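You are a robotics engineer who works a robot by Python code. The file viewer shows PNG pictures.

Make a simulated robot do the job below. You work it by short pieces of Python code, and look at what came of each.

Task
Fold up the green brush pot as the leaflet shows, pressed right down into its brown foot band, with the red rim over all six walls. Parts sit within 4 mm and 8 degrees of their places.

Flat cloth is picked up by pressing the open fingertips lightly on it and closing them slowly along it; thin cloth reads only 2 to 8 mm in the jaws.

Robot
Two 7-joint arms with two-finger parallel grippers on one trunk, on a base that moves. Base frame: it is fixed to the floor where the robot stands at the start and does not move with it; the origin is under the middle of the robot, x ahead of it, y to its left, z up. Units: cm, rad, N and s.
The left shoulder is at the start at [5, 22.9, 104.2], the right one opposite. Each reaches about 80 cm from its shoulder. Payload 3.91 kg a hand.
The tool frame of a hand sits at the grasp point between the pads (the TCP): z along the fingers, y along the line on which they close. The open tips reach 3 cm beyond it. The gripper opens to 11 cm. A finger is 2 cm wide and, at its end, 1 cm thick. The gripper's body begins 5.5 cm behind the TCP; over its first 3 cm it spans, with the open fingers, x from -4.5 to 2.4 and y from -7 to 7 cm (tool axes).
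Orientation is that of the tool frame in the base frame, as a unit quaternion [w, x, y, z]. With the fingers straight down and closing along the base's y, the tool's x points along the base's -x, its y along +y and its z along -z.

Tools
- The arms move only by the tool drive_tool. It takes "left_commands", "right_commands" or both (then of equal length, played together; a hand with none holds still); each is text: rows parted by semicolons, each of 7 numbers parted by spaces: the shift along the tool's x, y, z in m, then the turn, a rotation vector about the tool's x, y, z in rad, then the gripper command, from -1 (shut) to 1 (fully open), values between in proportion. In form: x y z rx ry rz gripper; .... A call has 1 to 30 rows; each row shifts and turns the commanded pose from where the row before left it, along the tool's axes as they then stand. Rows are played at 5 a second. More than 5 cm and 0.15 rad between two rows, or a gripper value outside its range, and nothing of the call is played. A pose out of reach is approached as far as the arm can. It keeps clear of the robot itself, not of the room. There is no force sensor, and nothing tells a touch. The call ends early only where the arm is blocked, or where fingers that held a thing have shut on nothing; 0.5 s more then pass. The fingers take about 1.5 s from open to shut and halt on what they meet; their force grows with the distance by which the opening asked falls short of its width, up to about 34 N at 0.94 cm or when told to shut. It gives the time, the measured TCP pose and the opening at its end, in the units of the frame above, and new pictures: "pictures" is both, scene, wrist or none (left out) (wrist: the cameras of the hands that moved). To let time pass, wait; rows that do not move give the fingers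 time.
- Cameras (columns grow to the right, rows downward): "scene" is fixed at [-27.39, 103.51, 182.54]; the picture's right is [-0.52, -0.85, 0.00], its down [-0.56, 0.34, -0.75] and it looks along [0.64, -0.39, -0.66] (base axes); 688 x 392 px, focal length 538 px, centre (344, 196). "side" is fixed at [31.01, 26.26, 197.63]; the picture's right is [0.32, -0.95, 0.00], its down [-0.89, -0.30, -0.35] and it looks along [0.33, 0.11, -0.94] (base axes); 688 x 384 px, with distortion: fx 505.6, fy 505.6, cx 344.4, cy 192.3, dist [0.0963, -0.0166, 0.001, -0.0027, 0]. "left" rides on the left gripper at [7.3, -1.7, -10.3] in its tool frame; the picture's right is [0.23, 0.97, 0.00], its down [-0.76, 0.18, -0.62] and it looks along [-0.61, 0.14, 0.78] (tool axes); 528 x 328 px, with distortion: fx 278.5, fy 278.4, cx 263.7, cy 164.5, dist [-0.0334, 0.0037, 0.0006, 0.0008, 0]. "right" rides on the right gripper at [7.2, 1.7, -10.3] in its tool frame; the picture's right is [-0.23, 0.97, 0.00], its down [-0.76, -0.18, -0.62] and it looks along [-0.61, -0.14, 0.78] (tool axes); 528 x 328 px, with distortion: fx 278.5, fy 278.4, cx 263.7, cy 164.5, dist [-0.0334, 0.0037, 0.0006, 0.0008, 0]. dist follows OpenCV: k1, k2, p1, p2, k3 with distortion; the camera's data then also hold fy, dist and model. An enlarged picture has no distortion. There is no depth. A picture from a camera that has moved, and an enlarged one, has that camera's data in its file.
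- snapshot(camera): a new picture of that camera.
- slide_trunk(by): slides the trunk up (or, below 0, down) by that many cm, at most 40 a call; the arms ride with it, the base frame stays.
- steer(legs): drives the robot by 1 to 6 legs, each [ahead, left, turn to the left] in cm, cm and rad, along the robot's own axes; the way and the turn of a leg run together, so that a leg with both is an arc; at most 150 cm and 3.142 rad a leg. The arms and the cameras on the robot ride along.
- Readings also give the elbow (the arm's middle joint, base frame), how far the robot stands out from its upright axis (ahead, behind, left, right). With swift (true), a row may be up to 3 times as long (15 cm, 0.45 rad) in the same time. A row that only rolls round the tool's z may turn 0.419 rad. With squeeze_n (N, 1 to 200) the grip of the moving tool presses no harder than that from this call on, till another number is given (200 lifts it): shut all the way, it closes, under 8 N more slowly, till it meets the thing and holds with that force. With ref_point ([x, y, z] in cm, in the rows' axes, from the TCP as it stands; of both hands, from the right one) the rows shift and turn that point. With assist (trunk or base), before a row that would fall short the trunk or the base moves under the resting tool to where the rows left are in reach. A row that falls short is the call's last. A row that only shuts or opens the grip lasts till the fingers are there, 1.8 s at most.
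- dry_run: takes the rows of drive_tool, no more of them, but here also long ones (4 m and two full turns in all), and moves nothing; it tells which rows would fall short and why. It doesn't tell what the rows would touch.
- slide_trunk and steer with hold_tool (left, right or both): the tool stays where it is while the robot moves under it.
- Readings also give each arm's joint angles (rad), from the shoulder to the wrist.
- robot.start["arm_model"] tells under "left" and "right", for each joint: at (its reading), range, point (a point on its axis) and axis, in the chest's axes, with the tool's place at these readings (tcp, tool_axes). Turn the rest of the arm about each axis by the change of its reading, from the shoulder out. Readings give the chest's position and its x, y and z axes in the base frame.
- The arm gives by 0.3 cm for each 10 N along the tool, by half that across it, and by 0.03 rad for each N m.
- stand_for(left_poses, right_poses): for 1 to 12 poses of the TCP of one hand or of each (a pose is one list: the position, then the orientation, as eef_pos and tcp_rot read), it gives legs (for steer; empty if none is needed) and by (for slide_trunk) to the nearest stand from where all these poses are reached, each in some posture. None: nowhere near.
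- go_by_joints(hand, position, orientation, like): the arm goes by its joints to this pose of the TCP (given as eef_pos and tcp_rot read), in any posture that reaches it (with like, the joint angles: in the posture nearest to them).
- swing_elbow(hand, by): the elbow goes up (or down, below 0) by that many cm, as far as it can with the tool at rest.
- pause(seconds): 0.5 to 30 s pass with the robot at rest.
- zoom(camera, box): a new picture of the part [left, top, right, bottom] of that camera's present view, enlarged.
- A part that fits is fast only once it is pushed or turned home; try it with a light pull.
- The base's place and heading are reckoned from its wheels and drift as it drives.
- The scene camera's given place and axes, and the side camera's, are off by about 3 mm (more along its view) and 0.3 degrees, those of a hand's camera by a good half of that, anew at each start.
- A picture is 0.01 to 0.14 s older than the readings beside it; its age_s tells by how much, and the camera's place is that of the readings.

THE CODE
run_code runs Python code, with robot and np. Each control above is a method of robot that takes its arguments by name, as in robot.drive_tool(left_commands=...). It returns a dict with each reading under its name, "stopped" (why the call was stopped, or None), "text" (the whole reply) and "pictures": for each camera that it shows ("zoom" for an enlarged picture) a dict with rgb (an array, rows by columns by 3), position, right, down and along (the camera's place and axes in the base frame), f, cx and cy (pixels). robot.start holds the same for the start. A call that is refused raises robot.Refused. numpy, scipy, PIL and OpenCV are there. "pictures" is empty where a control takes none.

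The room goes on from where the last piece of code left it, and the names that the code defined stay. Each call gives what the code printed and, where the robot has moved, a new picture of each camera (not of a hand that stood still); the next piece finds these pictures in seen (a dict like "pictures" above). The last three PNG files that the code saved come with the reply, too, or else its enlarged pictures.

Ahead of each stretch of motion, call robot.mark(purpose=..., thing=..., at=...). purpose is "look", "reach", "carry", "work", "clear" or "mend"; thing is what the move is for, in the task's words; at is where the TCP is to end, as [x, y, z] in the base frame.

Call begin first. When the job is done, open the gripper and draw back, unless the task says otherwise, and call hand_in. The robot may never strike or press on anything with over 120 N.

Request:
begin()

```text
The code runs in /workdir/runs/start0.
clock: 0.0
left_eef_pos: [33.77, 46.07, 105.2]
left_tcp_rot: [0.0, 0.0, 1.0, 0.0]
left_opening: 10.98
left_joint angles: [0.141, 1.955, 0.188, 1.761, 2.021, -1.806, 0.253]
left_elbow: [5.21, 51.77, 116.16]
right_eef_pos: [40.95, 7.61, 106.18]
right_tcp_rot: [0.001, 0.0, 1.0, 0.0]
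right_opening: 11.01
right_joint angles: [1.808, -0.073, -1.161, 1.264, 1.693, -2.011, 1.414]
right_elbow: [34.99, -18.81, 112.11]
trunk travel left (down, up): [-26.2, 24.1]
robot x, y, heading: [-0.08, -0.05, -0.006]
stands out: [45.4, 29.5, 58.1, 29.5]
chest position: [-0.07, 0.04, 104.15]
chest axes: [[1.0, 0.0, 0.0], [0.0, 1.0, 0.0], [0.0, 0.0, 1.0]]
at 0 s; pictures: scene, right, left, side
```

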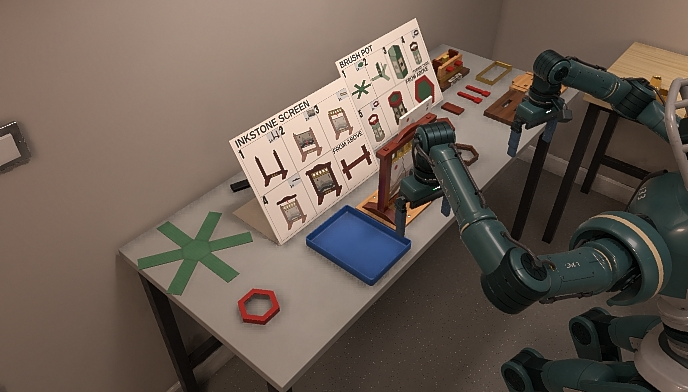

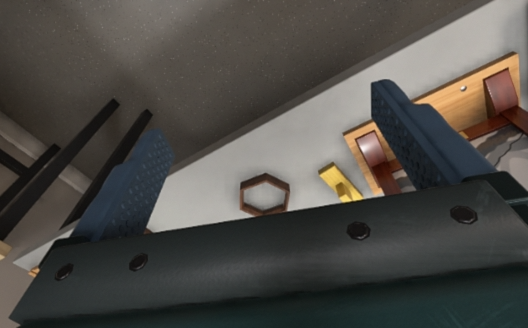

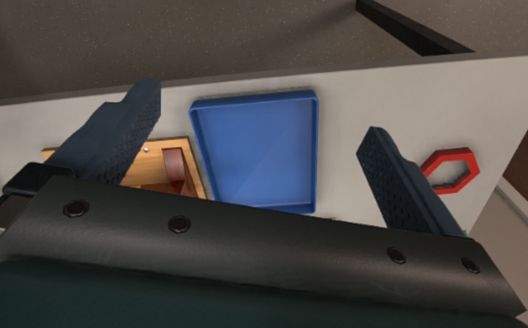

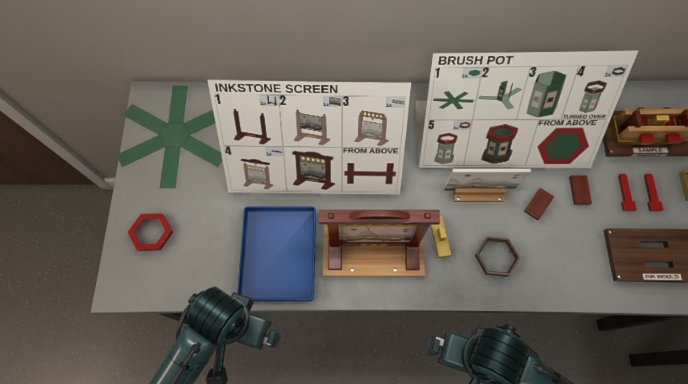

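```python
from PIL import Image
import numpy as np
def sv(p,n): Image.fromarray(p['rgb'].astype(np.uint8)).save(n)
def zm(cam,box,n=None):
    r=robot.zoom(camera=cam,box=box); p=r['pictures']['zoom']
    if n: sv(p,n)
    return p
p=zm('side',[415,45,645,175],'a.png')
print({k:(v if k!='rgb' else v.shape) for k,v in p.items()})
p=zm('side',[420,60,530,122],'b.png')
p=zm('side',[520,60,630,122],'c.png')
print(robot.start.keys())
print(robot.start['arm_model'])
```

```text
{'position': array([ 31.01,  26.26, 197.63]), 'right': array([ 0.3195, -0.9476,  0.    ]), 'down': array([-0.8873, -0.2992, -0.351 ]), 'along': array([ 0.3326,  0.1121, -0.9364]), 'f': 1496.9, 'cx': -193.8, 'cy': 432.4, 'age_s': 0.014, 'rgb': (382, 688, 3)}
dict_keys(['stopped', 'text', 'clock', 'left_eef_pos', 'left_tcp_rot', 'left_opening', 'left_joint angles', 'left_elbow', 'right_eef_pos', 'right_tcp_rot', 'right_opening', 'right_joint angles', 'right_elbow', 'trunk travel left (down, up)', 'robot x, y, heading', 'stands out', 'chest position', 'chest axes', 'pictures', 'arm_model'])
{'left': {'at': [0.1405, 1.95494, 0.18797, 1.76034, 2.02022, -1.80659, 0.25272], 'range': [[-1.15192, 2.96706], [-0.40143, 2.56563], [-2.56563, 2.56563], [0.03491, 2.51327], [-2.86234, 2.86234], [-2.00713, 2.00713], [-3.00197, 3.00197]], 'point': [[5.0, 16.46, 0.0], [5.0, 22.9, 0.0], [4.51, 31.52, 3.45], [5.27, 51.5, 12.12], [14.56, 50.96, 15.21], [33.76, 45.99, 19.98], [33.76, 45.99, 14.48]], 'axis': [[0.0, -1.0, 0.0], [0.9901, 0.0, 0.1401], [0.0525, -0.9271, -0.3711], [0.3126, 0.3682, -0.8756], [-0.9413, 0.2434, -0.2337], [-0.2503, -0.9682, -0.0003], [-0.0001, -0.0002, 1.0]], 'slides': [False, False, False, False, False, False, False], 'tcp': [33.77, 46.0, 0.98], 'tool_axes': [[-1.0, 0.0003, -0.0001], [0.0003, 1.0, 0.0002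], [0.0001, 0.0002, -1.0]]}, 'right': {'at': [1.80816, -0.07313, -1.16099, 1.26344, 1.69314, -2.00992, 1.41372], 'range': [[-1.15192, 2.96706], [-0.40143, 2.56563], [-2.56563, 2.56563], [0.03491, 2.51327], [-2.86234, 2.86234], [-2.00713, 2.00713], [-3.00197, 3.00197]], 'point': [[5.0, -16.46, 0.0], [5.0, -22.9, 0.0], [14.02, -22.22, 2.18], [34.73, -18.8, 8.01], [38.04, -10.64, 12.32], [40.93, 7.6, 20.99], [40.93, 7.6, 15.49]], 'axis': [[0.0, -1.0, 0.0], [0.2351, 0.0, -0.972], [0.9694, 0.0731, 0.2345], [-0.1873, -0.3974, 0.8983], [0.1418, 0.894, 0.4251], [0.9876, -0.157, 0.0007], [0.0006, -0.0002, -1.0]], 'slides': [False, False, False, False, False, False, False], 'tcp': [40.94, 7.6, 1.99], 'tool_axes': [[-1.0, 0.0006, -0.0006], [0.0006, 1.0, -0.0002], [0.0006, -0.0002, -1.0]]}}
at 0 s; pictures: a.png, b.png, c.png
```

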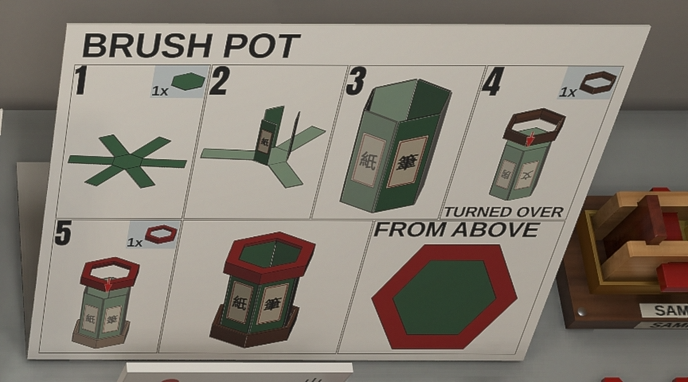

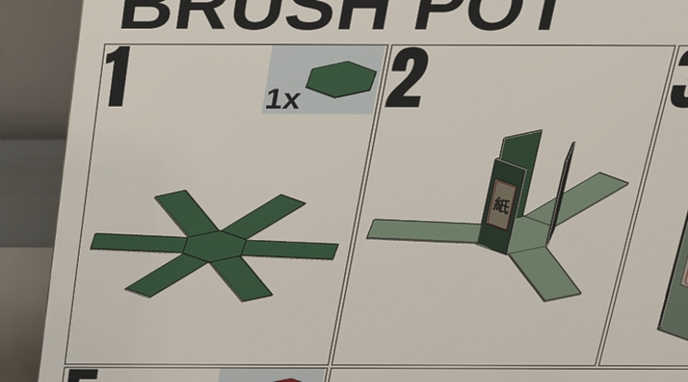

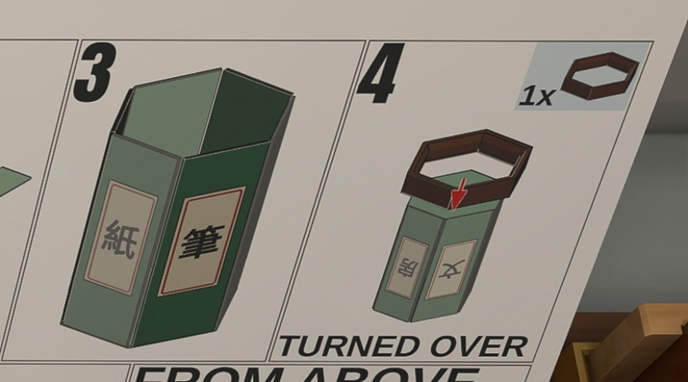

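```python
p=zm('side',[415,112,530,176],'a.png')
pg=zm('side',[80,80,270,190],'b.png')
pr=zm('side',[110,207,200,257],'c.png')
```

```text
at 0 s; pictures: a.png, b.png, c.png
```

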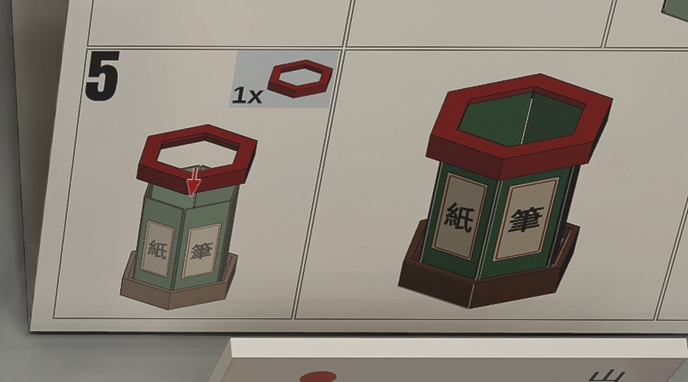

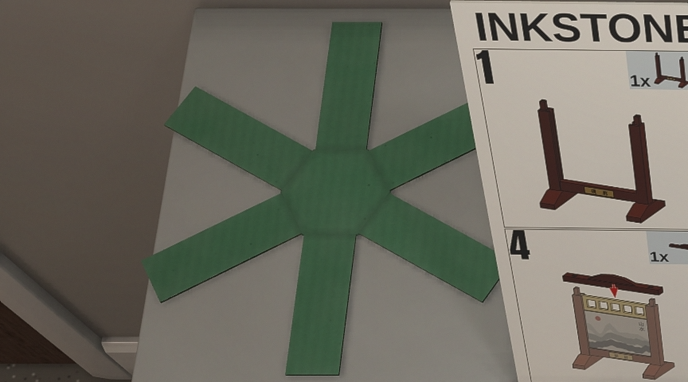

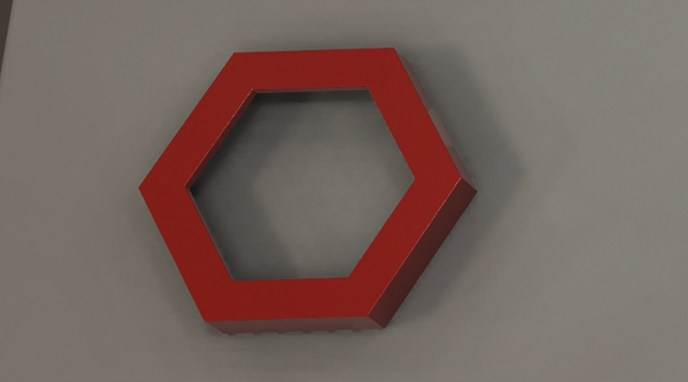

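```python
pb=zm('side',[452,232,542,282],'a.png')
sg=zm('scene',[115,205,275,300],'b.png')
sr=zm('scene',[218,282,300,330],'c.png')
```

```text
at 0 s; pictures: a.png, b.png, c.png
```

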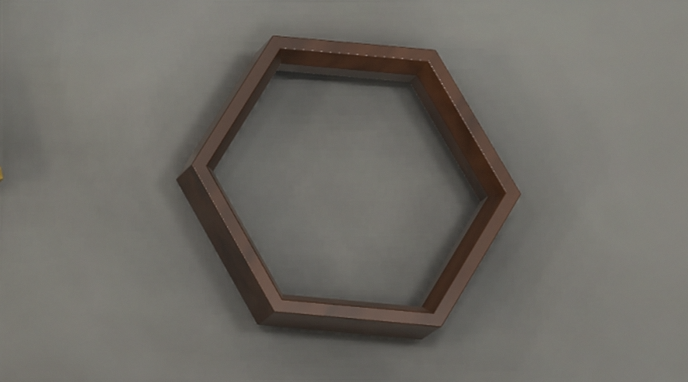

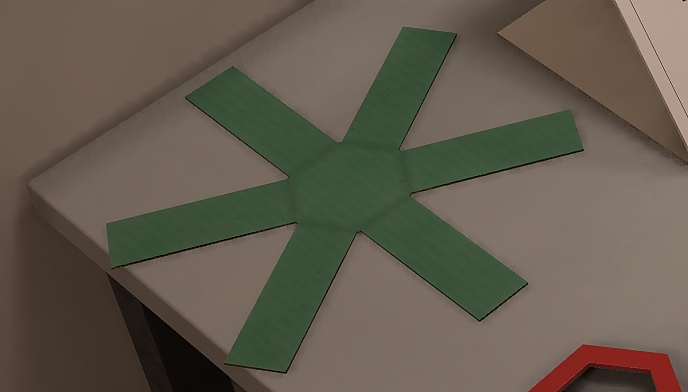

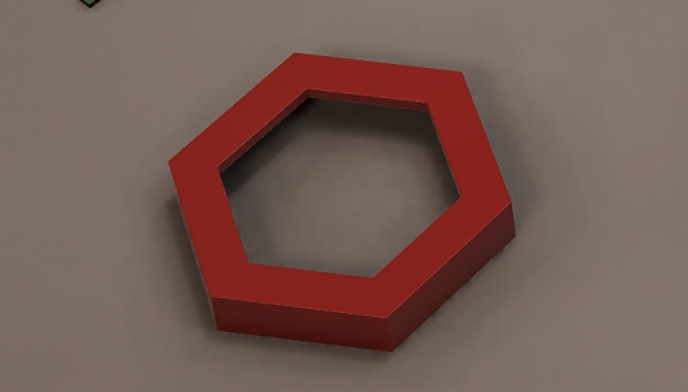

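```python
import cv2
np.set_printoptions(precision=2,suppress=True,linewidth=150)
def ray(p,uv):
    u,v=uv
    fy=p.get('fy',p['f'])
    if p.get('dist') is not None:
        K=np.array([[p['f'],0,p['cx']],[0,fy,p['cy']],[0,0,1.]])
        x,y=cv2.undistortPoints(np.array([[[u,v]]],float),K,np.array(p['dist'],float))[0,0]
    else:
        x,y=(u-p['cx'])/p['f'],(v-p['cy'])/fy
    d=np.array(p['along'])+x*np.array(p['right'])+y*np.array(p['down'])
    return np.array(p['position'],float),d/np.linalg.norm(d)
def onz(p,uv,z):
    o,d=ray(p,uv); return o+d*(z-o[2])/d[2]
def tri(*pairs):
    A=np.zeros((3,3));b=np.zeros(3);rs=[]
    for p,uv in pairs:
        o,d=ray(p,uv);M=np.eye(3)-np.outer(d,d);A+=M;b+=M@o;rs.append((o,M))
    X=np.linalg.solve(A,b)
    return X,max(np.linalg.norm(M@(X-o)) for o,M in rs)
def proj(p,X):
    X=np.atleast_2d(np.array(X,float))-np.array(p['position'])
    c=np.stack([X@p['right'],X@p['down'],X@p['along']],1)
    fy=p.get('fy',p['f'])
    K=np.array([[p['f'],0,p['cx']],[0,fy,p['cy']],[0,0,1.]])
    d=np.array(p['dist'],float) if p.get('dist') is not None else np.zeros(5)
    return cv2.projectPoints(c,np.zeros(3),np.zeros(3),K,d)[0][:,0]
# blank corners
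side_pts=[(332,22),(382,22),(286,375),(339,375),(195,87),(164,124),(143,261),(162,302),(485,301)]
scene_pts=[(403,27),(457,34),(225,364),(287,372),(233,66),(185,97),(106,224),(111,267),(480,320)]
for a,b in zip(side_pts,scene_pts): print(tri((pg,a),(sg,b)))
print('rim')
for a,b in zip([(234,53),(395,48),(461,177),(369,316),(205,320),(139,188)],[(294,53),(462,71),(511,202),(388,318),(212,296),(169,162)]): print(tri((pr,a),(sr,b)))
for a,b in zip([(477,190),(385,328)],[(516,236),(392,351)]): print(tri((pr,a),(sr,b)))
sb=zm('scene',[430,132,502,174],'a.png')
rb=zm('right',[220,165,310,221],'b.png')
lr=zm('left',[400,135,500,200],'c.png')
```

```text
(array([77.37, 82.66, 92.98]), np.float64(3.718063520887419))
(array([78.45, 79.83, 91.04]), np.float64(4.670303754683906))
(array([65.34, 92.86, 72.76]), np.float64(6.19553749269687))
(array([67.22, 90.05, 68.59]), np.float64(5.355476318766518))
(array([72.5 , 91.24, 94.74]), np.float64(0.016587961352132443))
(array([70.62, 93.58, 94.05]), np.float64(1.312736381005811))
(array([65.29, 97.38, 88.3 ]), np.float64(5.0319331072292846))
(array([64.24, 97.29, 85.3 ]), np.float64(5.87871925534079))
(array([75.19, 79.78, 62.26]), np.float64(0.285261520224778))
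rim
(array([50.2 , 80.95, 87.2 ]), np.float64(0.5534073814038841))
(array([51.36, 76.97, 83.79]), np.float64(2.0022037402329254))
(array([49.7 , 76.08, 78.39]), np.float64(1.33464240148426))
(array([46.64, 79.32, 76.85]), np.float64(1.0326457799053181))
(array([45.36, 83.33, 81.28]), np.float64(2.463057311950912))
(array([47.23, 84.02, 86.12]), np.float64(1.579368579492863))
(array([49.71, 76.08, 76.77]), np.float64(1.3622056897218298))
(array([46.65, 79.34, 75.26]), np.float64(1.0424206768584976))
at 0 s; pictures: a.png, b.png, c.png
```

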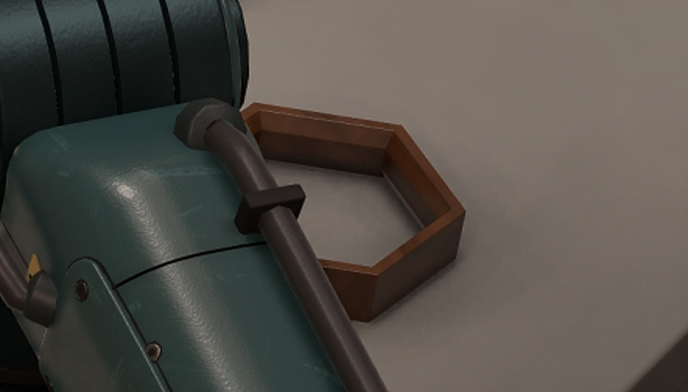

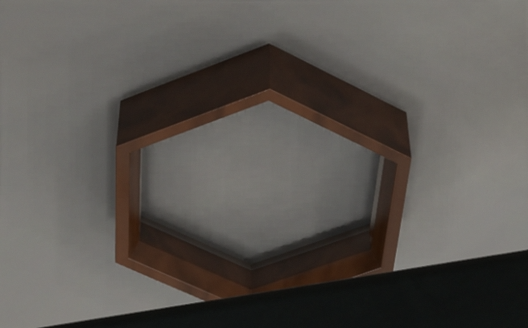

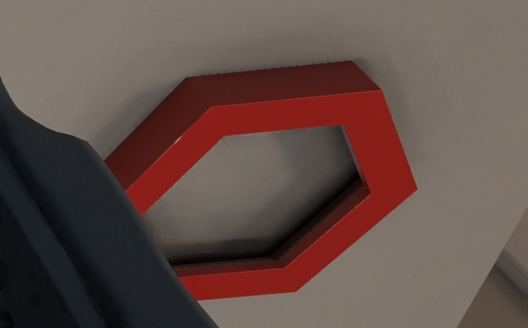

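```python
side_pts=[(332,22),(382,22),(195,87),(164,124),(143,261),(162,302),(286,375),(339,375),(485,301)]
scene_pts=[(185,97),(233,66),(106,224),(111,267),(225,364),(287,372),(480,320),(528,283),(583,150)]
for a,b in zip(side_pts,scene_pts): print(tri((pg,a),(sg,b)))
print('rim')
S=[(234,53),(395,48),(461,177),(369,316),(205,320),(139,188)]
C=[(169,162),(294,53),(462,71),(511,202),(388,318),(212,296)]
for a,b in zip(S,C): print(tri((pr,a),(sr,b)))
print(tri((pr,(385,328)),(sr,(516,236))))
print('left cam')
for i,c in zip([3,4,5,0],[(211,106),(383,90),(417,188),(297,291)]): print(tri((pr,S[i]),(sr,C[i]),(lr,c)))
print('band')
B=[(272,35),(436,50),(521,195),(442,325),(274,311),(191,165)]
print(tri((pb,B[1]),(sb,(253,102))))
print(tri((pb,B[2]),(sb,(400,125)),(rb,(117,146))))
print(tri((pb,B[3]),(sb,(466,212)),(rb,(268,89))))
print(tri((pb,B[4]),(sb,(378,277)),(rb,(411,157))))
print(tri((pb,(258,323)),(sb,(369,320)),(rb,(406,111))))
print(tri((pb,(422,338)),(sb,(456,258)),(rb,(269,44))))
```

```text
(array([86.68, 92.78, 80.97]), np.float64(0.21903883140070676))
(array([87.94, 89.2 , 80.93]), np.float64(0.24039170144332295))
(array([ 78.25, 100.17,  80.93]), np.float64(0.2395522891415094))
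(array([ 74.63, 100.88,  80.96]), np.float64(0.20571376523693452))
(array([64.1 , 97.27, 80.69]), np.float64(0.19327044024125647))
(array([61.6 , 94.41, 80.78]), np.float64(0.1910907901000559))
(array([59.35, 83.46, 80.86]), np.float64(0.21786344048290657))
(array([60.56, 79.92, 80.82]), np.float64(0.21778043929937327))
(array([69.19, 72.52, 80.6 ]), np.float64(0.2327390337958118))
rim
(array([51.65, 84.03, 82.25]), np.float64(0.20004672929305758))
(array([53.43, 79.37, 82.22]), np.float64(0.22349428317277126))
(array([50.24, 75.54, 82.33]), np.float64(0.19820504917280424))
(array([45.38, 76.35, 82.22]), np.float64(0.21556380731180175))
(array([43.64, 80.99, 82.24]), np.float64(0.17160693651406464))
(array([46.76, 84.82, 82.27]), np.float64(0.1974502486596959))
(array([45.36, 76.36, 80.71]), np.float64(0.19365065135945803))
left cam
(array([45.27, 76.37, 81.92]), np.float64(0.4445056473961638))
(array([43.51, 81.01, 81.98]), np.float64(0.4089490152320158))
(array([46.66, 84.85, 81.94]), np.float64(0.43279700400260523))
(array([51.56, 84.08, 81.94]), np.float64(0.42317697090972767))
band
(array([73.37,  0.25, 82.9 ]), np.float64(0.2790527650813532))
(array([69.78, -3.79, 80.32]), np.float64(2.544140689052213))
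(array([63.61,  0.49, 84.09]), np.float64(2.64046593539516))
(array([62.75,  5.11, 85.64]), np.float64(1.5574200667495732))
(array([62.78,  5.1 , 83.85]), np.float64(1.5484319666069797))
(array([63.52,  0.57, 82.33]), np.float64(2.640592889560194))
at 0 s; pictures: none, as the robot has not moved
```

```python
print(tri((pb,B[1]),(sb,(253,102))))
print(tri((pb,B[2]),(sb,(400,125)),(rb,(115,262))))
print(tri((pb,B[3]),(sb,(466,212)),(rb,(117,146))))
print(tri((pb,B[4]),(sb,(378,277)),(rb,(268,89))))
print(tri((pb,B[5]),(rb,(411,157))))
print(tri((pb,(258,323)),(sb,(369,320)),(rb,(269,44))))
print(tri((pb,(422,338)),(sb,(456,258)),(rb,(120,100))))
def hexfit(P):
    P=np.array(P);c=P.mean(0);d=P[:,:2]-c[:2]
    R=np.linalg.norm(d,axis=1);a=np.angle(np.mean(np.exp(6j*np.arctan2(d[:,1],d[:,0]))))/6
    return c,R,'AF',R.mean()*3**.5,'vertex deg',np.degrees(a)
print(hexfit([onz(pb,b,82.8) for b in B]))
print(hexfit([onz(pb,b,82.8) for b in [(280,49),(428,62),(505,193),(434,310),(283,297),(207,166)]]))
print(hexfit([onz(pr,b,82.2) for b in S]))
print(hexfit([onz(pr,b,82.2) for b in [(253,90),(368,87),(416,179),(349,277),(233,280),(185,185)]]))
print(hexfit([onz(pg,b,80.8) for b in [(315,150),(367,149),(390,190),(356,235),(303,234),(282,191)]]))
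s0=robot.start['pictures']['side']; c0=robot.start['pictures']['scene']
for n,uv in dict(tl=(131,81),bl=(92,311),br=(687,311),tray1=(245,207),tray2=(315,207),tray3=(313,300),tray4=(238,299),scr1=(323,277),scr2=(425,277),yel=(445,256),leafL=(228,193),leafR=(402,196),leaf2L=(419,168),leaf2R=(590,170),ink1=(605,229),ink2=(612,280),b1=(538,220),b2=(582,204),st1=(454,201),st2=(505,201)).items(): print(n,onz(s0,uv,80.6))
zm('side',[80,70,420,330],'a.png');zm('side',[380,150,688,330],'b.png');zm('scene',[100,130,440,392],'c.png');
```

```text
(array([73.37,  0.25, 82.9 ]), np.float64(0.2790527650813532))
(array([69.92, -3.51, 82.24]), np.float64(0.5555543601983404))
(array([65.16, -2.08, 82.23]), np.float64(0.4644290587377709))
(array([63.99,  2.75, 82.2 ]), np.float64(0.47126071437709394))
(array([67.66,  6.08, 81.59]), np.float64(0.048894736288256344))
(array([63.96,  2.78, 80.4 ]), np.float64(0.5171151751953128))
(array([65.13, -2.08, 80.31]), np.float64(0.49948944446877375))
(array([68.44,  1.51, 82.8 ]), array([4.97, 4.96, 4.96, 4.92, 4.95, 4.97]), 'AF', np.float64(8.584257384809806), 'vertex deg', np.float64(-16.6320621094649))
(array([68.45,  1.5 , 82.8 ]), array([4.48, 4.47, 4.48, 4.44, 4.44, 4.49]), 'AF', np.float64(7.735611875541557), 'vertex deg', np.float64(-16.522393425664813))
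(array([48.37, 80.05, 82.2 ]), array([4.96, 4.96, 4.92, 4.98, 4.93, 4.96]), 'AF', np.float64(8.577594523211864), 'vertex deg', np.float64(-9.437436580395815))
(array([48.38, 80.05, 82.2 ]), array([3.53, 3.51, 3.54, 3.54, 3.51, 3.56]), 'AF', np.float64(6.1158695721862495), 'vertex deg', np.float64(-9.613958965452262))
(array([73.52, 86.22, 80.8 ]), array([3.92, 4.  , 4.  , 4.04, 4.  , 3.94]), 'AF', np.float64(6.899008106385897), 'vertex deg', np.float64(-11.30589297921058))
tl [ 84.33 103.42  80.6 ]
bl [28.22 84.16 80.6 ]
br [ 70.34 -39.94  80.6 ]
tray1 [61.24 61.96 80.6 ]
tray2 [66.65 45.85 80.6 ]
tray3 [45.48 38.66 80.6 ]
tray4 [40.37 54.87 80.6 ]
scr1 [51.13 38.26 80.6 ]
scr2 [58.7  15.87 80.6 ]
yel [64.99 12.74 80.6 ]
leafL [63.28 67.28 80.6 ]
leafR [76.19 26.51 80.6 ]
leaf2L [84.76 24.58 80.6 ]
leaf2R [ 97.56 -15.33  80.6 ]
ink1 [ 83.51 -20.97  80.6 ]
ink2 [ 71.9  -24.13  80.6 ]
b1 [80.71 -5.96 80.6 ]
b2 [ 88.06 -14.99  80.6 ]
st1 [79.01 14.11 80.6 ]
st2 [82.96  2.43 80.6 ]
at 0 s; pictures: a.png, b.png, c.png
```

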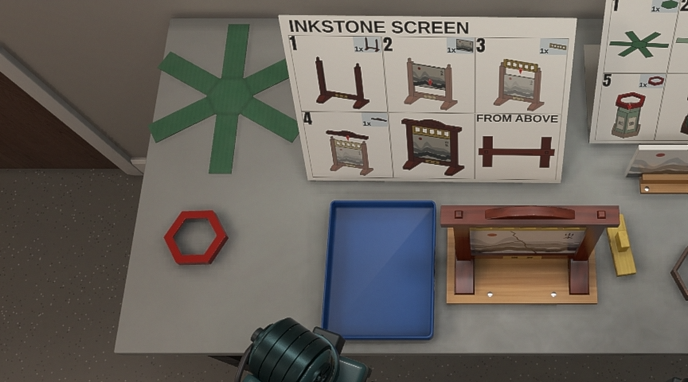

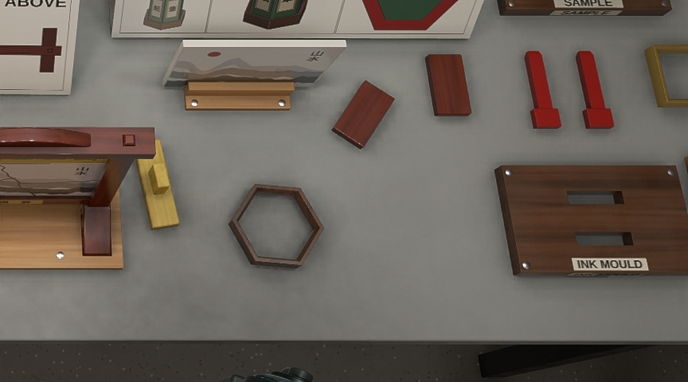

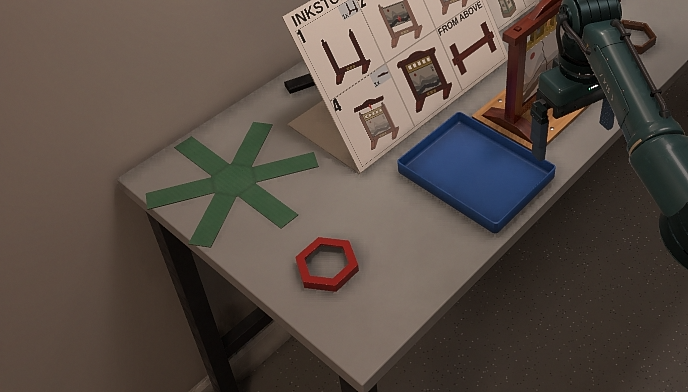

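```python
z1=zm('scene',[172,236,222,265],'a.png');z2=zm('scene',[205,258,255,287],'b.png');z3=zm('side',[148,120,202,150],'c.png');
```

```text
at 0 s; pictures: a.png, b.png, c.png
```

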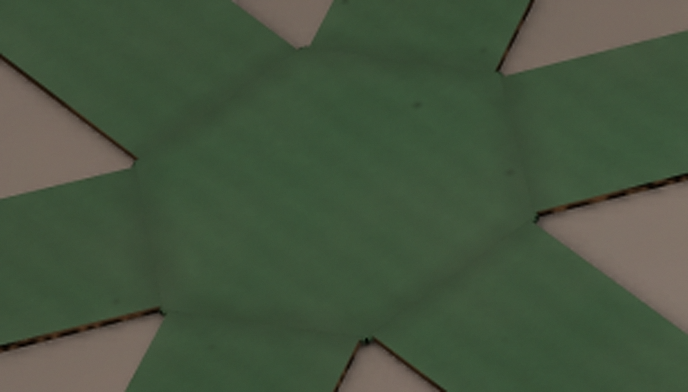

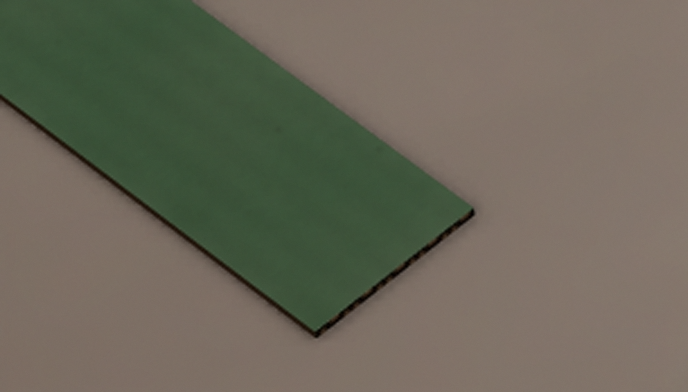

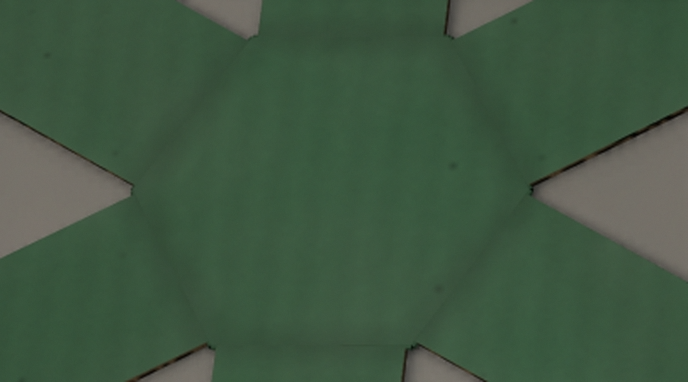

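```python
zm('side',[460,121,540,166],'a.png');zm('side',[570,62,630,96],'b.png');zm('scene',[345,30,445,120],'c.png');
```

```text
at 0 s; pictures: a.png, b.png, c.png
```

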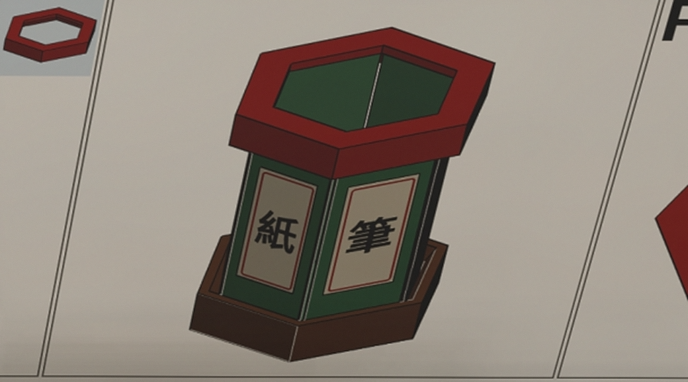

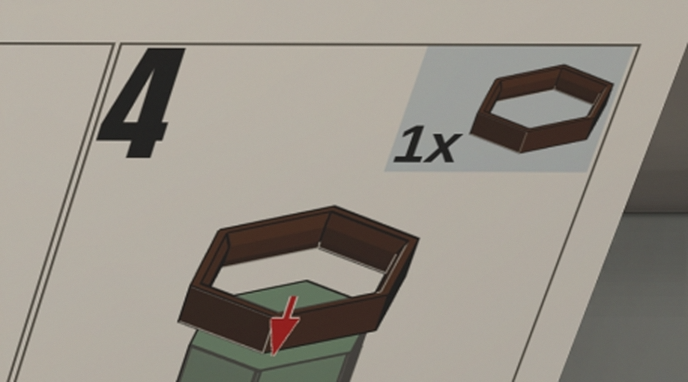

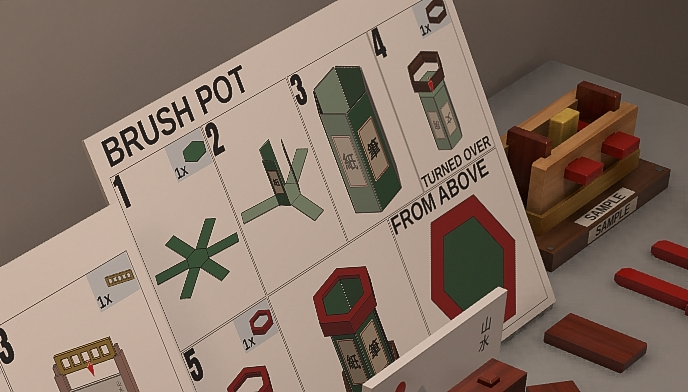

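```python
TA=np.radians(18.7)
Ut=np.array([np.cos(TA),np.sin(TA),0]);Vt=np.array([-np.sin(TA),np.cos(TA),0]);Z=np.array([0,0,1.])
def T(p): return np.array([p@Ut,p@Vt,p[2]])
def Bf(u,v,z): return u*Ut+v*Vt+z*Z
w1=zm('side',[0,80,200,330],'a.png')
w2=zm('scene',[60,230,344,392],'b.png')
w3=zm('scene',[370,110,590,250],'c.png')
for uv in [(0,184),(90,186),(108,190)]: print(T(onz(s0,uv,0)))
```

```text
[115.7  153.47   0.  ]
[114.8 118.8   0. ]
[113.03 111.46   0.  ]
at 0 s; pictures: a.png, b.png, c.png
```

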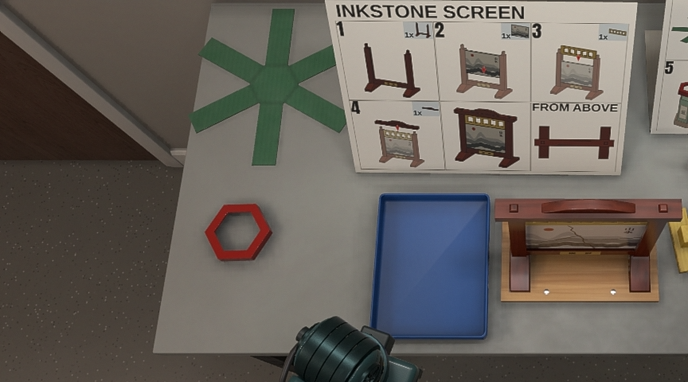

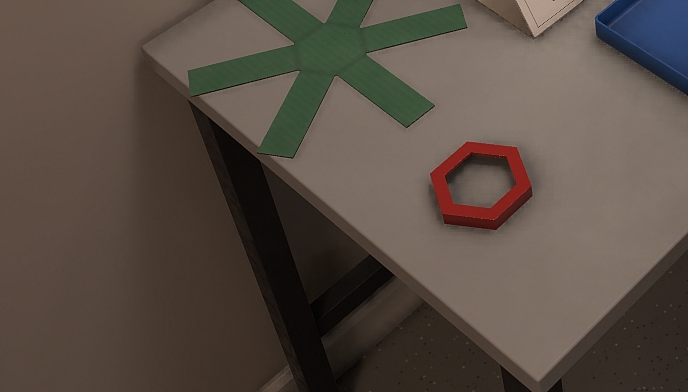

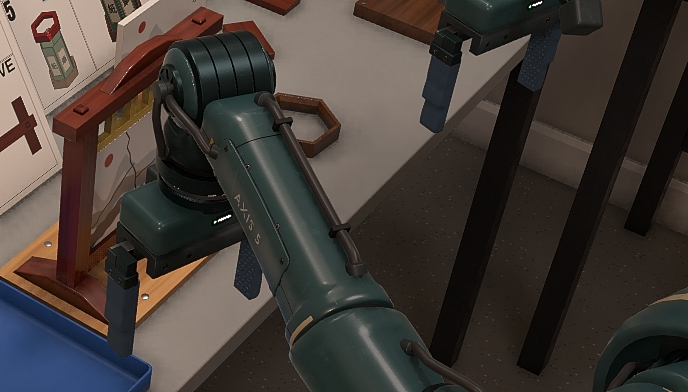

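```python
f1=zm('scene',[470,70,620,165],'a.png')
f2=zm('left',[0,50,240,200],'b.png')
f3=zm('scene',[440,200,688,392],'c.png')
```

```text
at 0 s; pictures: a.png, b.png, c.png
```

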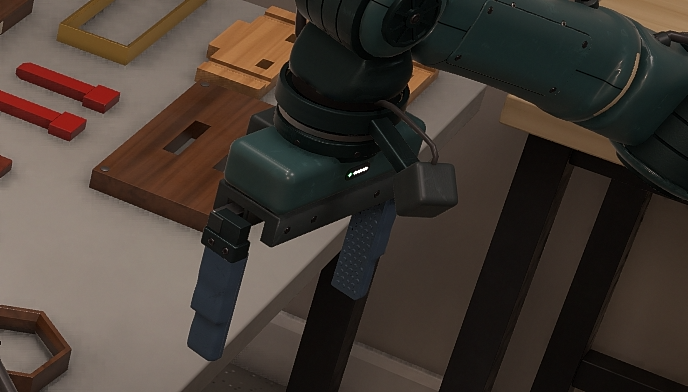

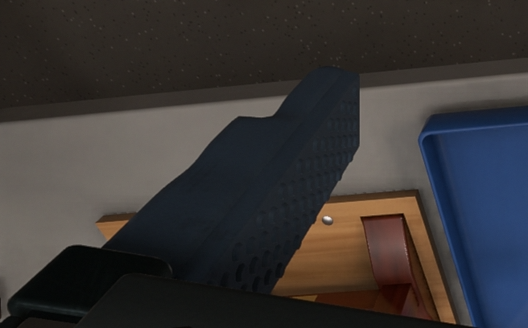

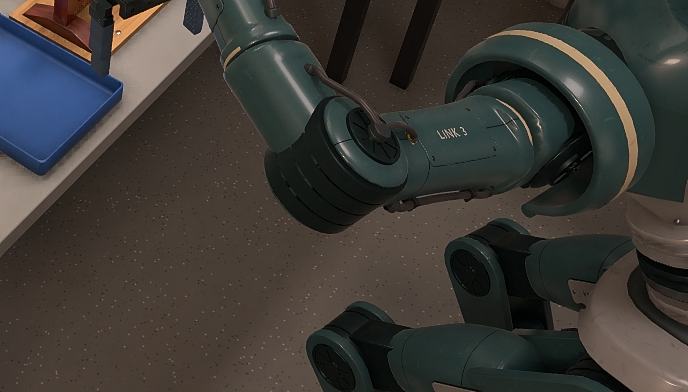

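```python
from scipy.spatial.transform import Rotation as Rot, Slerp
from scipy.optimize import least_squares
def q2R(q): return Rot.from_quat([q[1],q[2],q[3],q[0]]).as_matrix()
def R2q(R):
    q=Rot.from_matrix(R).as_quat(); return [q[3],q[0],q[1],q[2]]
def rv(v): return Rot.from_rotvec(v).as_matrix()
def Rz(a): return rv([0,0,a])
AM=robot.start['arm_model']
def fk(h,q,jac=False):
    m=AM[h];R=np.eye(3);t=np.zeros(3);P=[];A=[]
    for i in range(7):
        p=np.array(m['point'][i]);a=np.array(m['axis'][i]);a=a/np.linalg.norm(a)
        P.append(R@p+t);A.append(R@a)
        Ri=rv(a*(q[i]-m['at'][i]));t=R@(p-Ri@p)+t;R=R@Ri
    x=R@np.array(m['tcp'])+t;RR=R@np.array(m['tool_axes']).T
    if jac:
        J=np.array([np.r_[np.cross(A[i],x-P[i])/30,A[i]] for i in range(7)]).T
        return x,RR,P,J
    return x,RR,P
def ik(h,q,x,R,n=25,k=0.03):
    q=np.array(q,float);rg=np.array(AM[h]['range']);mid=rg.mean(1);hw=(rg[:,1]-rg[:,0])/2
    for it in range(n):
        x0,R0,P,J=fk(h,q,True)
        e=np.r_[(x-x0)/30,Rot.from_matrix(R@R0.T).as_rotvec()]
        Jp=J.T@np.linalg.inv(J@J.T+1e-3*np.eye(6))
        s=(q-mid)/hw
        dq=Jp@e+(np.eye(7)-np.linalg.pinv(J)@J)@(-k*4*s**5)*(it<n-6)
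        q=np.clip(q+dq/max(1,np.abs(dq).max()/0.3),rg[:,0],rg[:,1])
    x0,R0,P=fk(h,q)
    return q,np.linalg.norm(x-x0)+30*np.linalg.norm(Rot.from_matrix(R@R0.T).as_rotvec()),P,np.min(np.minimum(q-rg[:,0],rg[:,1]-q))
def Rdown(ydir):
    y=np.array([np.cos(ydir),np.sin(ydir),0]);z=-Z;return np.stack([np.cross(y,z),y,z],1)
def foldpose(c,phi,th,L=11.5,s=1,rh=3.45):
    e=np.array([np.cos(phi),np.sin(phi),0]);d=np.cos(th)*e+np.sin(th)*Z
    y=s*(np.sin(th)*e-np.cos(th)*Z);z=-d
    return np.array(c)+rh*e+L*d,np.stack([np.cross(y,z),y,z],1)
def interp(a,b,n):
    sl=Slerp([0,1],Rot.from_matrix([a[1],b[1]]))
    return [(a[0]+(b[0]-a[0])*t,sl(t).as_matrix()) for t in np.linspace(0,1,n+1)[1:]]
rad=np.radians
# knees
o,d1=ray(f3,(350,335));o,d2=ray(f3,(490,250))
sol=least_squares(lambda v:np.r_[np.cross(np.array([v[0],v[1],v[2]])-o,d1),np.cross(np.array([v[0],-v[1],v[2]])-o,d2)],[20,10,50]);print('knee',sol.x)
print('screen top',[T(tri((s0,a),(w3,b))[0]) for a,b in [((329,216),(78,108)),((427,216),(200,14))]])
def sim(h,st,poses,q0,show=1):
    ch=np.array([st[0],st[1],st[3]]);Rc=Rz(rad(st[2]));q=np.array(q0);x,R,_=fk(h,q);cur=(Rc@x+ch,Rc@R)
    for nm,p in poses:
        n=int(max(np.linalg.norm(p[0]-cur[0])/5,np.linalg.norm(Rot.from_matrix(p[1]@cur[1].T).as_rotvec())/0.2))+1
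        me=0;mm=9
        for x,R in interp(cur,p,n):
            q,e,P,mg=ik(h,q,Rc.T@(x-ch),Rc.T@R,n=14);me=max(me,e);mm=min(mm,mg)
        cur=p
        if show: print(nm,q,'err %.2f marg %.2f'%(me,mm),'elbow',Rc@P[3]+ch)
    return q
c=np.array([78,64.5,80.5])
for st in [(24,56,-12,104),(24,56,-12,116)]:
    print(st)
    ps=[('edge',(np.array([85.5,58,83.4]),Rdown(rad(90))))]+[('f%d'%t,foldpose(c,rad(110),rad(t))) for t in [90,60,30,0,30,60,90,120,90]]+[('t%d'%t,foldpose(c,rad(110+t),rad(90))) for t in [60,120,0,-60,-120]]
    sim('left',st,ps,AM['left']['at'])
    sim('right',st,[('band',(np.array([63,49,84.]),Rdown(rad(90)))),('rim',(np.array([71.4,60.3,84.]),Rdown(rad(122)))),('wait',(np.array([58,25,100.]),Rdown(rad(90)))),('put',(np.array([63,49,94.]),Rdown(rad(90))))],AM['right']['at'])
```

```text
knee [18.81 14.51 42.64]
screen top [array([ 68.22,  18.  , 104.29]), array([ 67.99,  -0.9 , 104.86])]
(24, 56, -12, 104)
edge [-1.15  2.57  0.96  1.15  2.06 -1.23  0.86] err 22.60 marg 0.00 elbow [ 61.36  87.32 113.9 ]
f90 [-0.95  2.48  0.9   1.63  2.05 -1.31  1.3 ] err 14.08 marg 0.00 elbow [ 58.27  90.42 117.73]
f60 [-0.77  2.    0.69  1.92  2.08 -0.88  1.05] err 0.00 marg 0.25 elbow [ 50.07 102.15 112.98]
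f30 [-0.73  1.62  0.43  1.92  2.57 -0.62  0.24] err 0.00 marg 0.29 elbow [ 42.91 107.01 104.51]
f0 [-1.15  1.74  0.75  1.54  2.86 -0.96 -0.92] err 36.23 marg 0.00 elbow [ 46.5  105.61 105.38]
f30 [-0.78  1.61  0.48  1.92  2.56 -0.62  0.25] err 22.83 marg 0.00 elbow [ 42.87 107.02 104.37]
f60 [-0.65  2.08  0.51  1.92  2.19 -0.8   0.98] err 0.00 marg 0.48 elbow [ 50.   101.11 115.57]
f90 [-0.9   2.51  0.81  1.63  2.11 -1.27  1.27] err 0.00 marg 0.05 elbow [ 57.89  89.66 119.04]
f120 [-1.15  2.57  1.1   1.22  1.9  -1.84  1.37] err 21.48 marg 0.00 elbow [ 61.31  87.21 114.14]
f90 [-0.99  2.46  0.95  1.63  2.01 -1.35  1.31] err 11.32 marg 0.00 elbow [ 58.52  90.87 116.82]
t60 [-0.91  2.54  0.87  1.7   2.09 -1.26  2.42] err 0.00 marg 0.03 elbow [ 58.16  88.87 119.22]
t120 [-0.73  2.57  0.5   1.66  2.48 -0.97  3.  ] err 13.00 marg 0.00 elbow [ 55.52  89.15 122.64]
t0 [-0.95  2.48  0.9   1.63  2.05 -1.32  1.3 ] err 8.07 marg 0.00 elbow [ 58.28  90.43 117.69]
t-60 [-1.02  2.54  0.93  1.46  2.06 -1.35  0.17] err 0.00 marg 0.02 elbow [ 59.73  88.38 116.78]
t-120 [-1.12  2.57  1.06  1.35  2.01 -1.41 -0.85] err 3.06 marg 0.00 elbow [ 61.04  87.3  114.77]
band [ 1.67  0.24 -1.71  1.75  1.64 -1.44  1.29] err 0.00 marg 0.19 elbow [ 52.81  20.95 106.71]
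rim [ 1.6  -0.23 -1.65  1.05  1.63 -1.51  0.5 ] err 0.00 marg 0.17 elbow [ 55.08  35.1  104.63]
wait [ 2.05  0.96 -1.66  1.94  1.94 -1.75  0.8 ] err 0.00 marg 0.26 elbow [ 36.11   5.32 112.9 ]
put [ 1.91  0.24 -1.66  1.71  1.89 -1.52  1.23] err 0.00 marg 0.32 elbow [ 51.32  21.31 113.95]
(24, 56, -12, 116)
edge [-1.15  2.57  0.77  1.17  2.12 -0.94  0.86] err 33.10 marg 0.00 elbow [ 61.4   87.53 125.57]
f90 [-1.12  2.54  0.74  1.64  1.96 -1.02  1.33] err 24.77 marg 0.00 elbow [ 60.92  88.33 126.05]
f60 [-1.02  2.1   0.54  1.88  2.06 -0.52  0.94] err 0.00 marg 0.08 elbow [ 53.76  99.89 123.28]
f30 [-1.15  1.77  0.71  1.79  2.86 -0.45 -0.47] err 23.10 marg 0.00 elbow [ 47.15 105.29 117.63]
f0 [-1.15  1.83  0.81  1.42  2.86 -0.93 -1.23] err 60.70 marg 0.00 elbow [ 48.63 104.46 118.5 ]
f30 [-1.15  1.77  0.71  1.79  2.86 -0.45 -0.47] err 51.79 marg 0.00 elbow [ 47.15 105.29 117.63]
f60 [-0.92  2.21  0.37  1.88  2.29 -0.41  0.78] err 2.30 marg 0.00 elbow [ 54.68  97.88 126.09]
f90 [-1.1   2.56  0.7   1.64  1.99 -0.99  1.32] err 0.00 marg 0.00 elbow [ 60.88  87.82 126.69]
f120 [-1.15  2.57  0.89  1.26  1.93 -1.55  1.41] err 28.47 marg 0.00 elbow [ 61.38  87.39 125.77]
f90 [-1.14  2.52  0.78  1.64  1.93 -1.04  1.34] err 18.82 marg 0.00 elbow [ 60.95  88.75 125.5 ]
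t60 [-1.13  2.57  0.78  1.71  1.92 -1.01  2.5 ] err 0.57 marg 0.00 elbow [ 61.16  87.57 126.19]
t120 [-0.94  2.57  0.36  1.7   2.45 -0.63  3.  ] err 15.80 marg 0.00 elbow [ 58.89  88.66 130.15]
t0 [-1.14  2.53  0.76  1.64  1.94 -1.03  1.34] err 10.45 marg 0.00 elbow [ 60.94  88.6  125.71]
t-60 [-1.15  2.57  0.77  1.47  2.01 -1.06  0.19] err 3.27 marg 0.00 elbow [ 61.4   87.53 125.58]
t-120 [-1.15  2.57  0.83  1.39  2.02 -1.09 -0.85] err 10.10 marg 0.00 elbow [ 61.39  87.46 125.67]
band [ 1.42  0.21 -1.81  1.66  1.39 -1.32  1.28] err 0.00 marg 0.19 elbow [ 52.8   21.81 110.78]
rim [ 1.32 -0.26 -1.68  0.93  1.4  -1.4   0.45] err 0.00 marg 0.14 elbow [ 54.05  36.39 108.57]
wait [ 1.7   1.02 -1.62  2.06  1.66 -1.59  0.83] err 0.00 marg 0.31 elbow [ 36.39   4.11 118.23]
put [ 1.6   0.24 -1.7   1.74  1.58 -1.44  1.29] err 0.00 marg 0.45 elbow [ 52.92  20.92 116.75]
at 0 s; pictures: none, as the robot has not moved
```

```python
for st in [(24,54,-10,104),(28,46,0,104),(28,46,0,112)]:
    print(st)
    ps=[('edge',(np.array([85.5,58,83.4]),Rdown(rad(90))))]+[('f%d'%t,foldpose(c,rad(110),rad(t))) for t in [90,60,30,0,30,60,90,120,90]]+[('t%d'%t,foldpose(c,rad(110+t),rad(90))) for t in [60,120,0,-60,-120]]+[('f0',foldpose(c,rad(110),0,L=16))]
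    sim('left',st,ps,[1.5,0.5,-1.6,1.7,1.6,-1.4,1.3])
    sim('right',st,[('band',(np.array([63,49,84.]),Rdown(rad(90)))),('rim',(np.array([71.4,60.3,84.]),Rdown(rad(122))))],AM['right']['at'])
```

```text
(24, 54, -10, 104)
edge [ 1.56  0.34 -1.6   1.    1.58 -1.53  0.83] err 0.00 marg 0.47 elbow [ 63.81  78.78 103.53]
f90 [ 1.76  0.78 -1.62  1.61  1.71 -1.65  1.35] err 0.00 marg 0.36 elbow [ 59.07  91.85 108.33]
f60 [ 1.54  1.25 -1.44  1.88  1.81 -1.19  1.12] err 0.00 marg 0.50 elbow [ 49.34 102.04 103.87]
f30 [ 1.1   1.52 -1.35  1.86  2.5  -0.7   0.28] err 0.00 marg 0.36 elbow [ 41.57 105.49 102.79]
f0 [-0.1   1.06 -0.15  1.58  2.77 -0.98 -0.28] err 10.37 marg 0.00 elbow [ 37.91 102.04  88.34]
f30 [ 0.02  1.27 -0.05  1.86  2.11 -0.92  0.54] err 0.00 marg 0.39 elbow [ 40.17 104.41  94.68]
f60 [ 0.9   1.1  -0.62  1.87  1.6  -1.49  1.16] err 0.00 marg 0.52 elbow [ 50.27 100.1   95.8 ]
f90 [ 1.52  0.76 -1.28  1.61  1.54 -1.83  1.36] err 0.00 marg 0.18 elbow [ 59.76  91.28 103.34]
f120 [ 1.79  0.27 -1.88  1.1   1.73 -1.95  1.29] err 0.00 marg 0.05 elbow [ 63.36  76.76 110.  ]
f90 [ 1.85  0.78 -1.75  1.61  1.77 -1.59  1.34] err 0.00 marg 0.20 elbow [ 58.77  91.76 110.13]
t60 [ 1.86  0.74 -1.74  1.68  1.78 -1.57  2.49] err 0.00 marg 0.42 elbow [ 59.19  90.89 110.51]
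t120 [ 2.43  0.23 -2.57  1.61  2.59 -1.    3.  ] err 13.34 marg 0.00 elbow [ 54.73  78.04 125.98]
t0 [ 1.82  0.78 -1.7   1.61  1.75 -1.61  1.34] err 2.53 marg 0.00 elbow [ 58.87  91.81 109.53]
t-60 [ 1.78  0.7  -1.67  1.44  1.72 -1.63  0.21] err 0.00 marg 0.38 elbow [ 60.25  89.54 108.99]
t-120 [ 1.76  0.59 -1.66  1.33  1.72 -1.63 -0.83] err 0.00 marg 0.38 elbow [ 61.61  86.46 108.99]
f0 [-0.22  0.91  0.15  1.53  2.55 -1.18 -0.13] err 0.00 marg 0.10 elbow [ 35.16 100.38  85.3 ]
band [ 1.67  0.22 -1.71  1.75  1.65 -1.44  1.34] err 0.00 marg 0.19 elbow [ 54.2   20.5  106.78]
rim [ 1.6  -0.24 -1.65  1.02  1.63 -1.51  0.53] err 0.00 marg 0.16 elbow [ 55.73  34.69 104.57]
(28, 46, 0, 104)
edge [ 1.56  0.35 -1.62  1.13  1.59 -1.53  0.78] err 0.00 marg 0.48 elbow [ 62.8   77.67 103.72]
f90 [ 1.77  0.78 -1.63  1.65  1.72 -1.64  1.22] err 0.00 marg 0.36 elbow [ 56.    89.28 108.54]
f60 [ 1.53  1.21 -1.43  1.81  1.89 -1.25  0.91] err 0.00 marg 0.49 elbow [ 45.81  97.2  103.79]
f30 [ 1.05  1.42 -1.24  1.72  2.51 -0.93  0.18] err 0.00 marg 0.35 elbow [ 39.    99.26 101.28]
f0 [ 0.16  1.06 -0.37  1.4   2.75 -1.2  -0.26] err 0.57 marg 0.00 elbow [37.44 95.51 88.6 ]
f30 [ 0.28  1.18 -0.23  1.72  2.13 -1.15  0.42] err 0.00 marg 0.36 elbow [38.25 97.41 92.84]
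f60 [ 0.95  1.06 -0.67  1.81  1.66 -1.53  0.97] err 0.00 marg 0.47 elbow [47.02 95.41 95.9 ]
f90 [ 1.54  0.76 -1.3   1.65  1.56 -1.82  1.23] err 0.00 marg 0.19 elbow [ 56.76  88.91 103.69]
f120 [ 1.83  0.29 -1.89  1.27  1.72 -1.91  1.25] err 0.00 marg 0.09 elbow [ 62.45  75.85 111.01]
f90 [ 1.86  0.77 -1.75  1.65  1.78 -1.58  1.21] err 0.00 marg 0.23 elbow [ 55.71  89.13 110.3 ]
t60 [ 1.86  0.76 -1.74  1.74  1.78 -1.57  2.37] err 0.00 marg 0.42 elbow [ 56.01  88.71 110.56]
t120 [ 2.41  0.3  -2.57  1.67  2.46 -1.03  3.  ] err 4.99 marg 0.00 elbow [ 54.14  77.12 125.23]
t0 [ 1.82  0.78 -1.7   1.65  1.75 -1.61  1.21] err 0.56 marg 0.00 elbow [ 55.83  89.21 109.57]
t-60 [ 1.78  0.69 -1.67  1.48  1.73 -1.62  0.09] err 0.00 marg 0.39 elbow [ 57.71  87.   109.14]
t-120 [ 1.77  0.59 -1.66  1.4   1.73 -1.62 -0.93] err 0.00 marg 0.39 elbow [ 59.43  84.36 109.21]
f0 [ 0.06  0.95 -0.08  1.32  2.57 -1.39 -0.15] err 0.00 marg 0.23 elbow [36.03 94.11 86.11]
band [ 1.7   0.19 -1.72  1.86  1.65 -1.41  1.66] err 0.00 marg 0.19 elbow [ 63.62  19.28 107.53]
rim [ 1.61 -0.21 -1.66  1.14  1.65 -1.5   0.79] err 0.00 marg 0.19 elbow [ 62.88  31.53 105.  ]
(28, 46, 0, 112)
edge [ 1.41  0.33 -1.62  1.07  1.49 -1.42  0.76] err 0.00 marg 0.59 elbow [ 62.63  76.91 107.21]
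f90 [ 1.56  0.79 -1.58  1.67  1.56 -1.55  1.23] err 0.00 marg 0.46 elbow [ 56.18  89.58 111.67]
f60 [ 1.29  1.2  -1.38  1.8   1.79 -1.11  0.85] err 0.00 marg 0.60 elbow [ 45.62  97.09 108.72]
f30 [ 0.73  1.32 -1.09  1.61  2.51 -0.88  0.01] err 0.00 marg 0.35 elbow [ 40.01  98.48 105.62]
f0 [ 0.18  0.83 -0.31  1.14  2.55 -1.36 -0.33] err 0.00 marg 0.19 elbow [38.77 91.28 91.25]
f30 [ 0.18  1.03 -0.21  1.61  2.02 -1.16  0.28] err 0.00 marg 0.52 elbow [37.83 95.2  96.18]
f60 [ 0.71  1.03 -0.62  1.8   1.55 -1.41  0.88] err 0.00 marg 0.60 elbow [ 45.25  94.96 100.35]
f90 [ 1.28  0.76 -1.2   1.67  1.37 -1.76  1.21] err 0.00 marg 0.25 elbow [ 56.02  88.82 105.83]
f120 [ 1.61  0.3  -1.8   1.26  1.53 -1.88  1.29] err 0.00 marg 0.13 elbow [ 63.2   76.13 112.66]
f90 [ 1.63  0.79 -1.68  1.67  1.61 -1.5   1.23] err 0.00 marg 0.28 elbow [ 56.21  89.51 113.17]
t60 [ 1.61  0.77 -1.66  1.77  1.59 -1.51  2.39] err 0.00 marg 0.50 elbow [ 56.59  89.09 112.84]
t120 [ 1.73  0.65 -1.82  1.69  1.68 -1.41  3.  ] err 13.86 marg 0.00 elbow [ 58.62  86.07 115.72]
t0 [ 1.61  0.79 -1.66  1.67  1.6  -1.51  1.23] err 7.48 marg 0.00 elbow [ 56.2   89.54 112.82]
t-60 [ 1.59  0.7  -1.63  1.51  1.59 -1.52  0.11] err 0.00 marg 0.48 elbow [ 57.99  87.35 112.39]
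t-120 [ 1.59  0.6  -1.63  1.43  1.59 -1.53 -0.91] err 0.00 marg 0.48 elbow [ 59.73  84.72 112.32]
f0 [ 0.15  0.79 -0.12  1.04  2.43 -1.53 -0.3 ] err 0.00 marg 0.39 elbow [38.29 90.72 90.53]
band [ 1.52  0.17 -1.81  1.82  1.46 -1.34  1.67] err 0.00 marg 0.19 elbow [ 63.82  19.79 110.07]
rim [ 1.43 -0.22 -1.69  1.09  1.49 -1.43  0.77] err 0.00 marg 0.18 elbow [ 62.43  31.95 107.49]
at 0 s; pictures: none, as the robot has not moved
```

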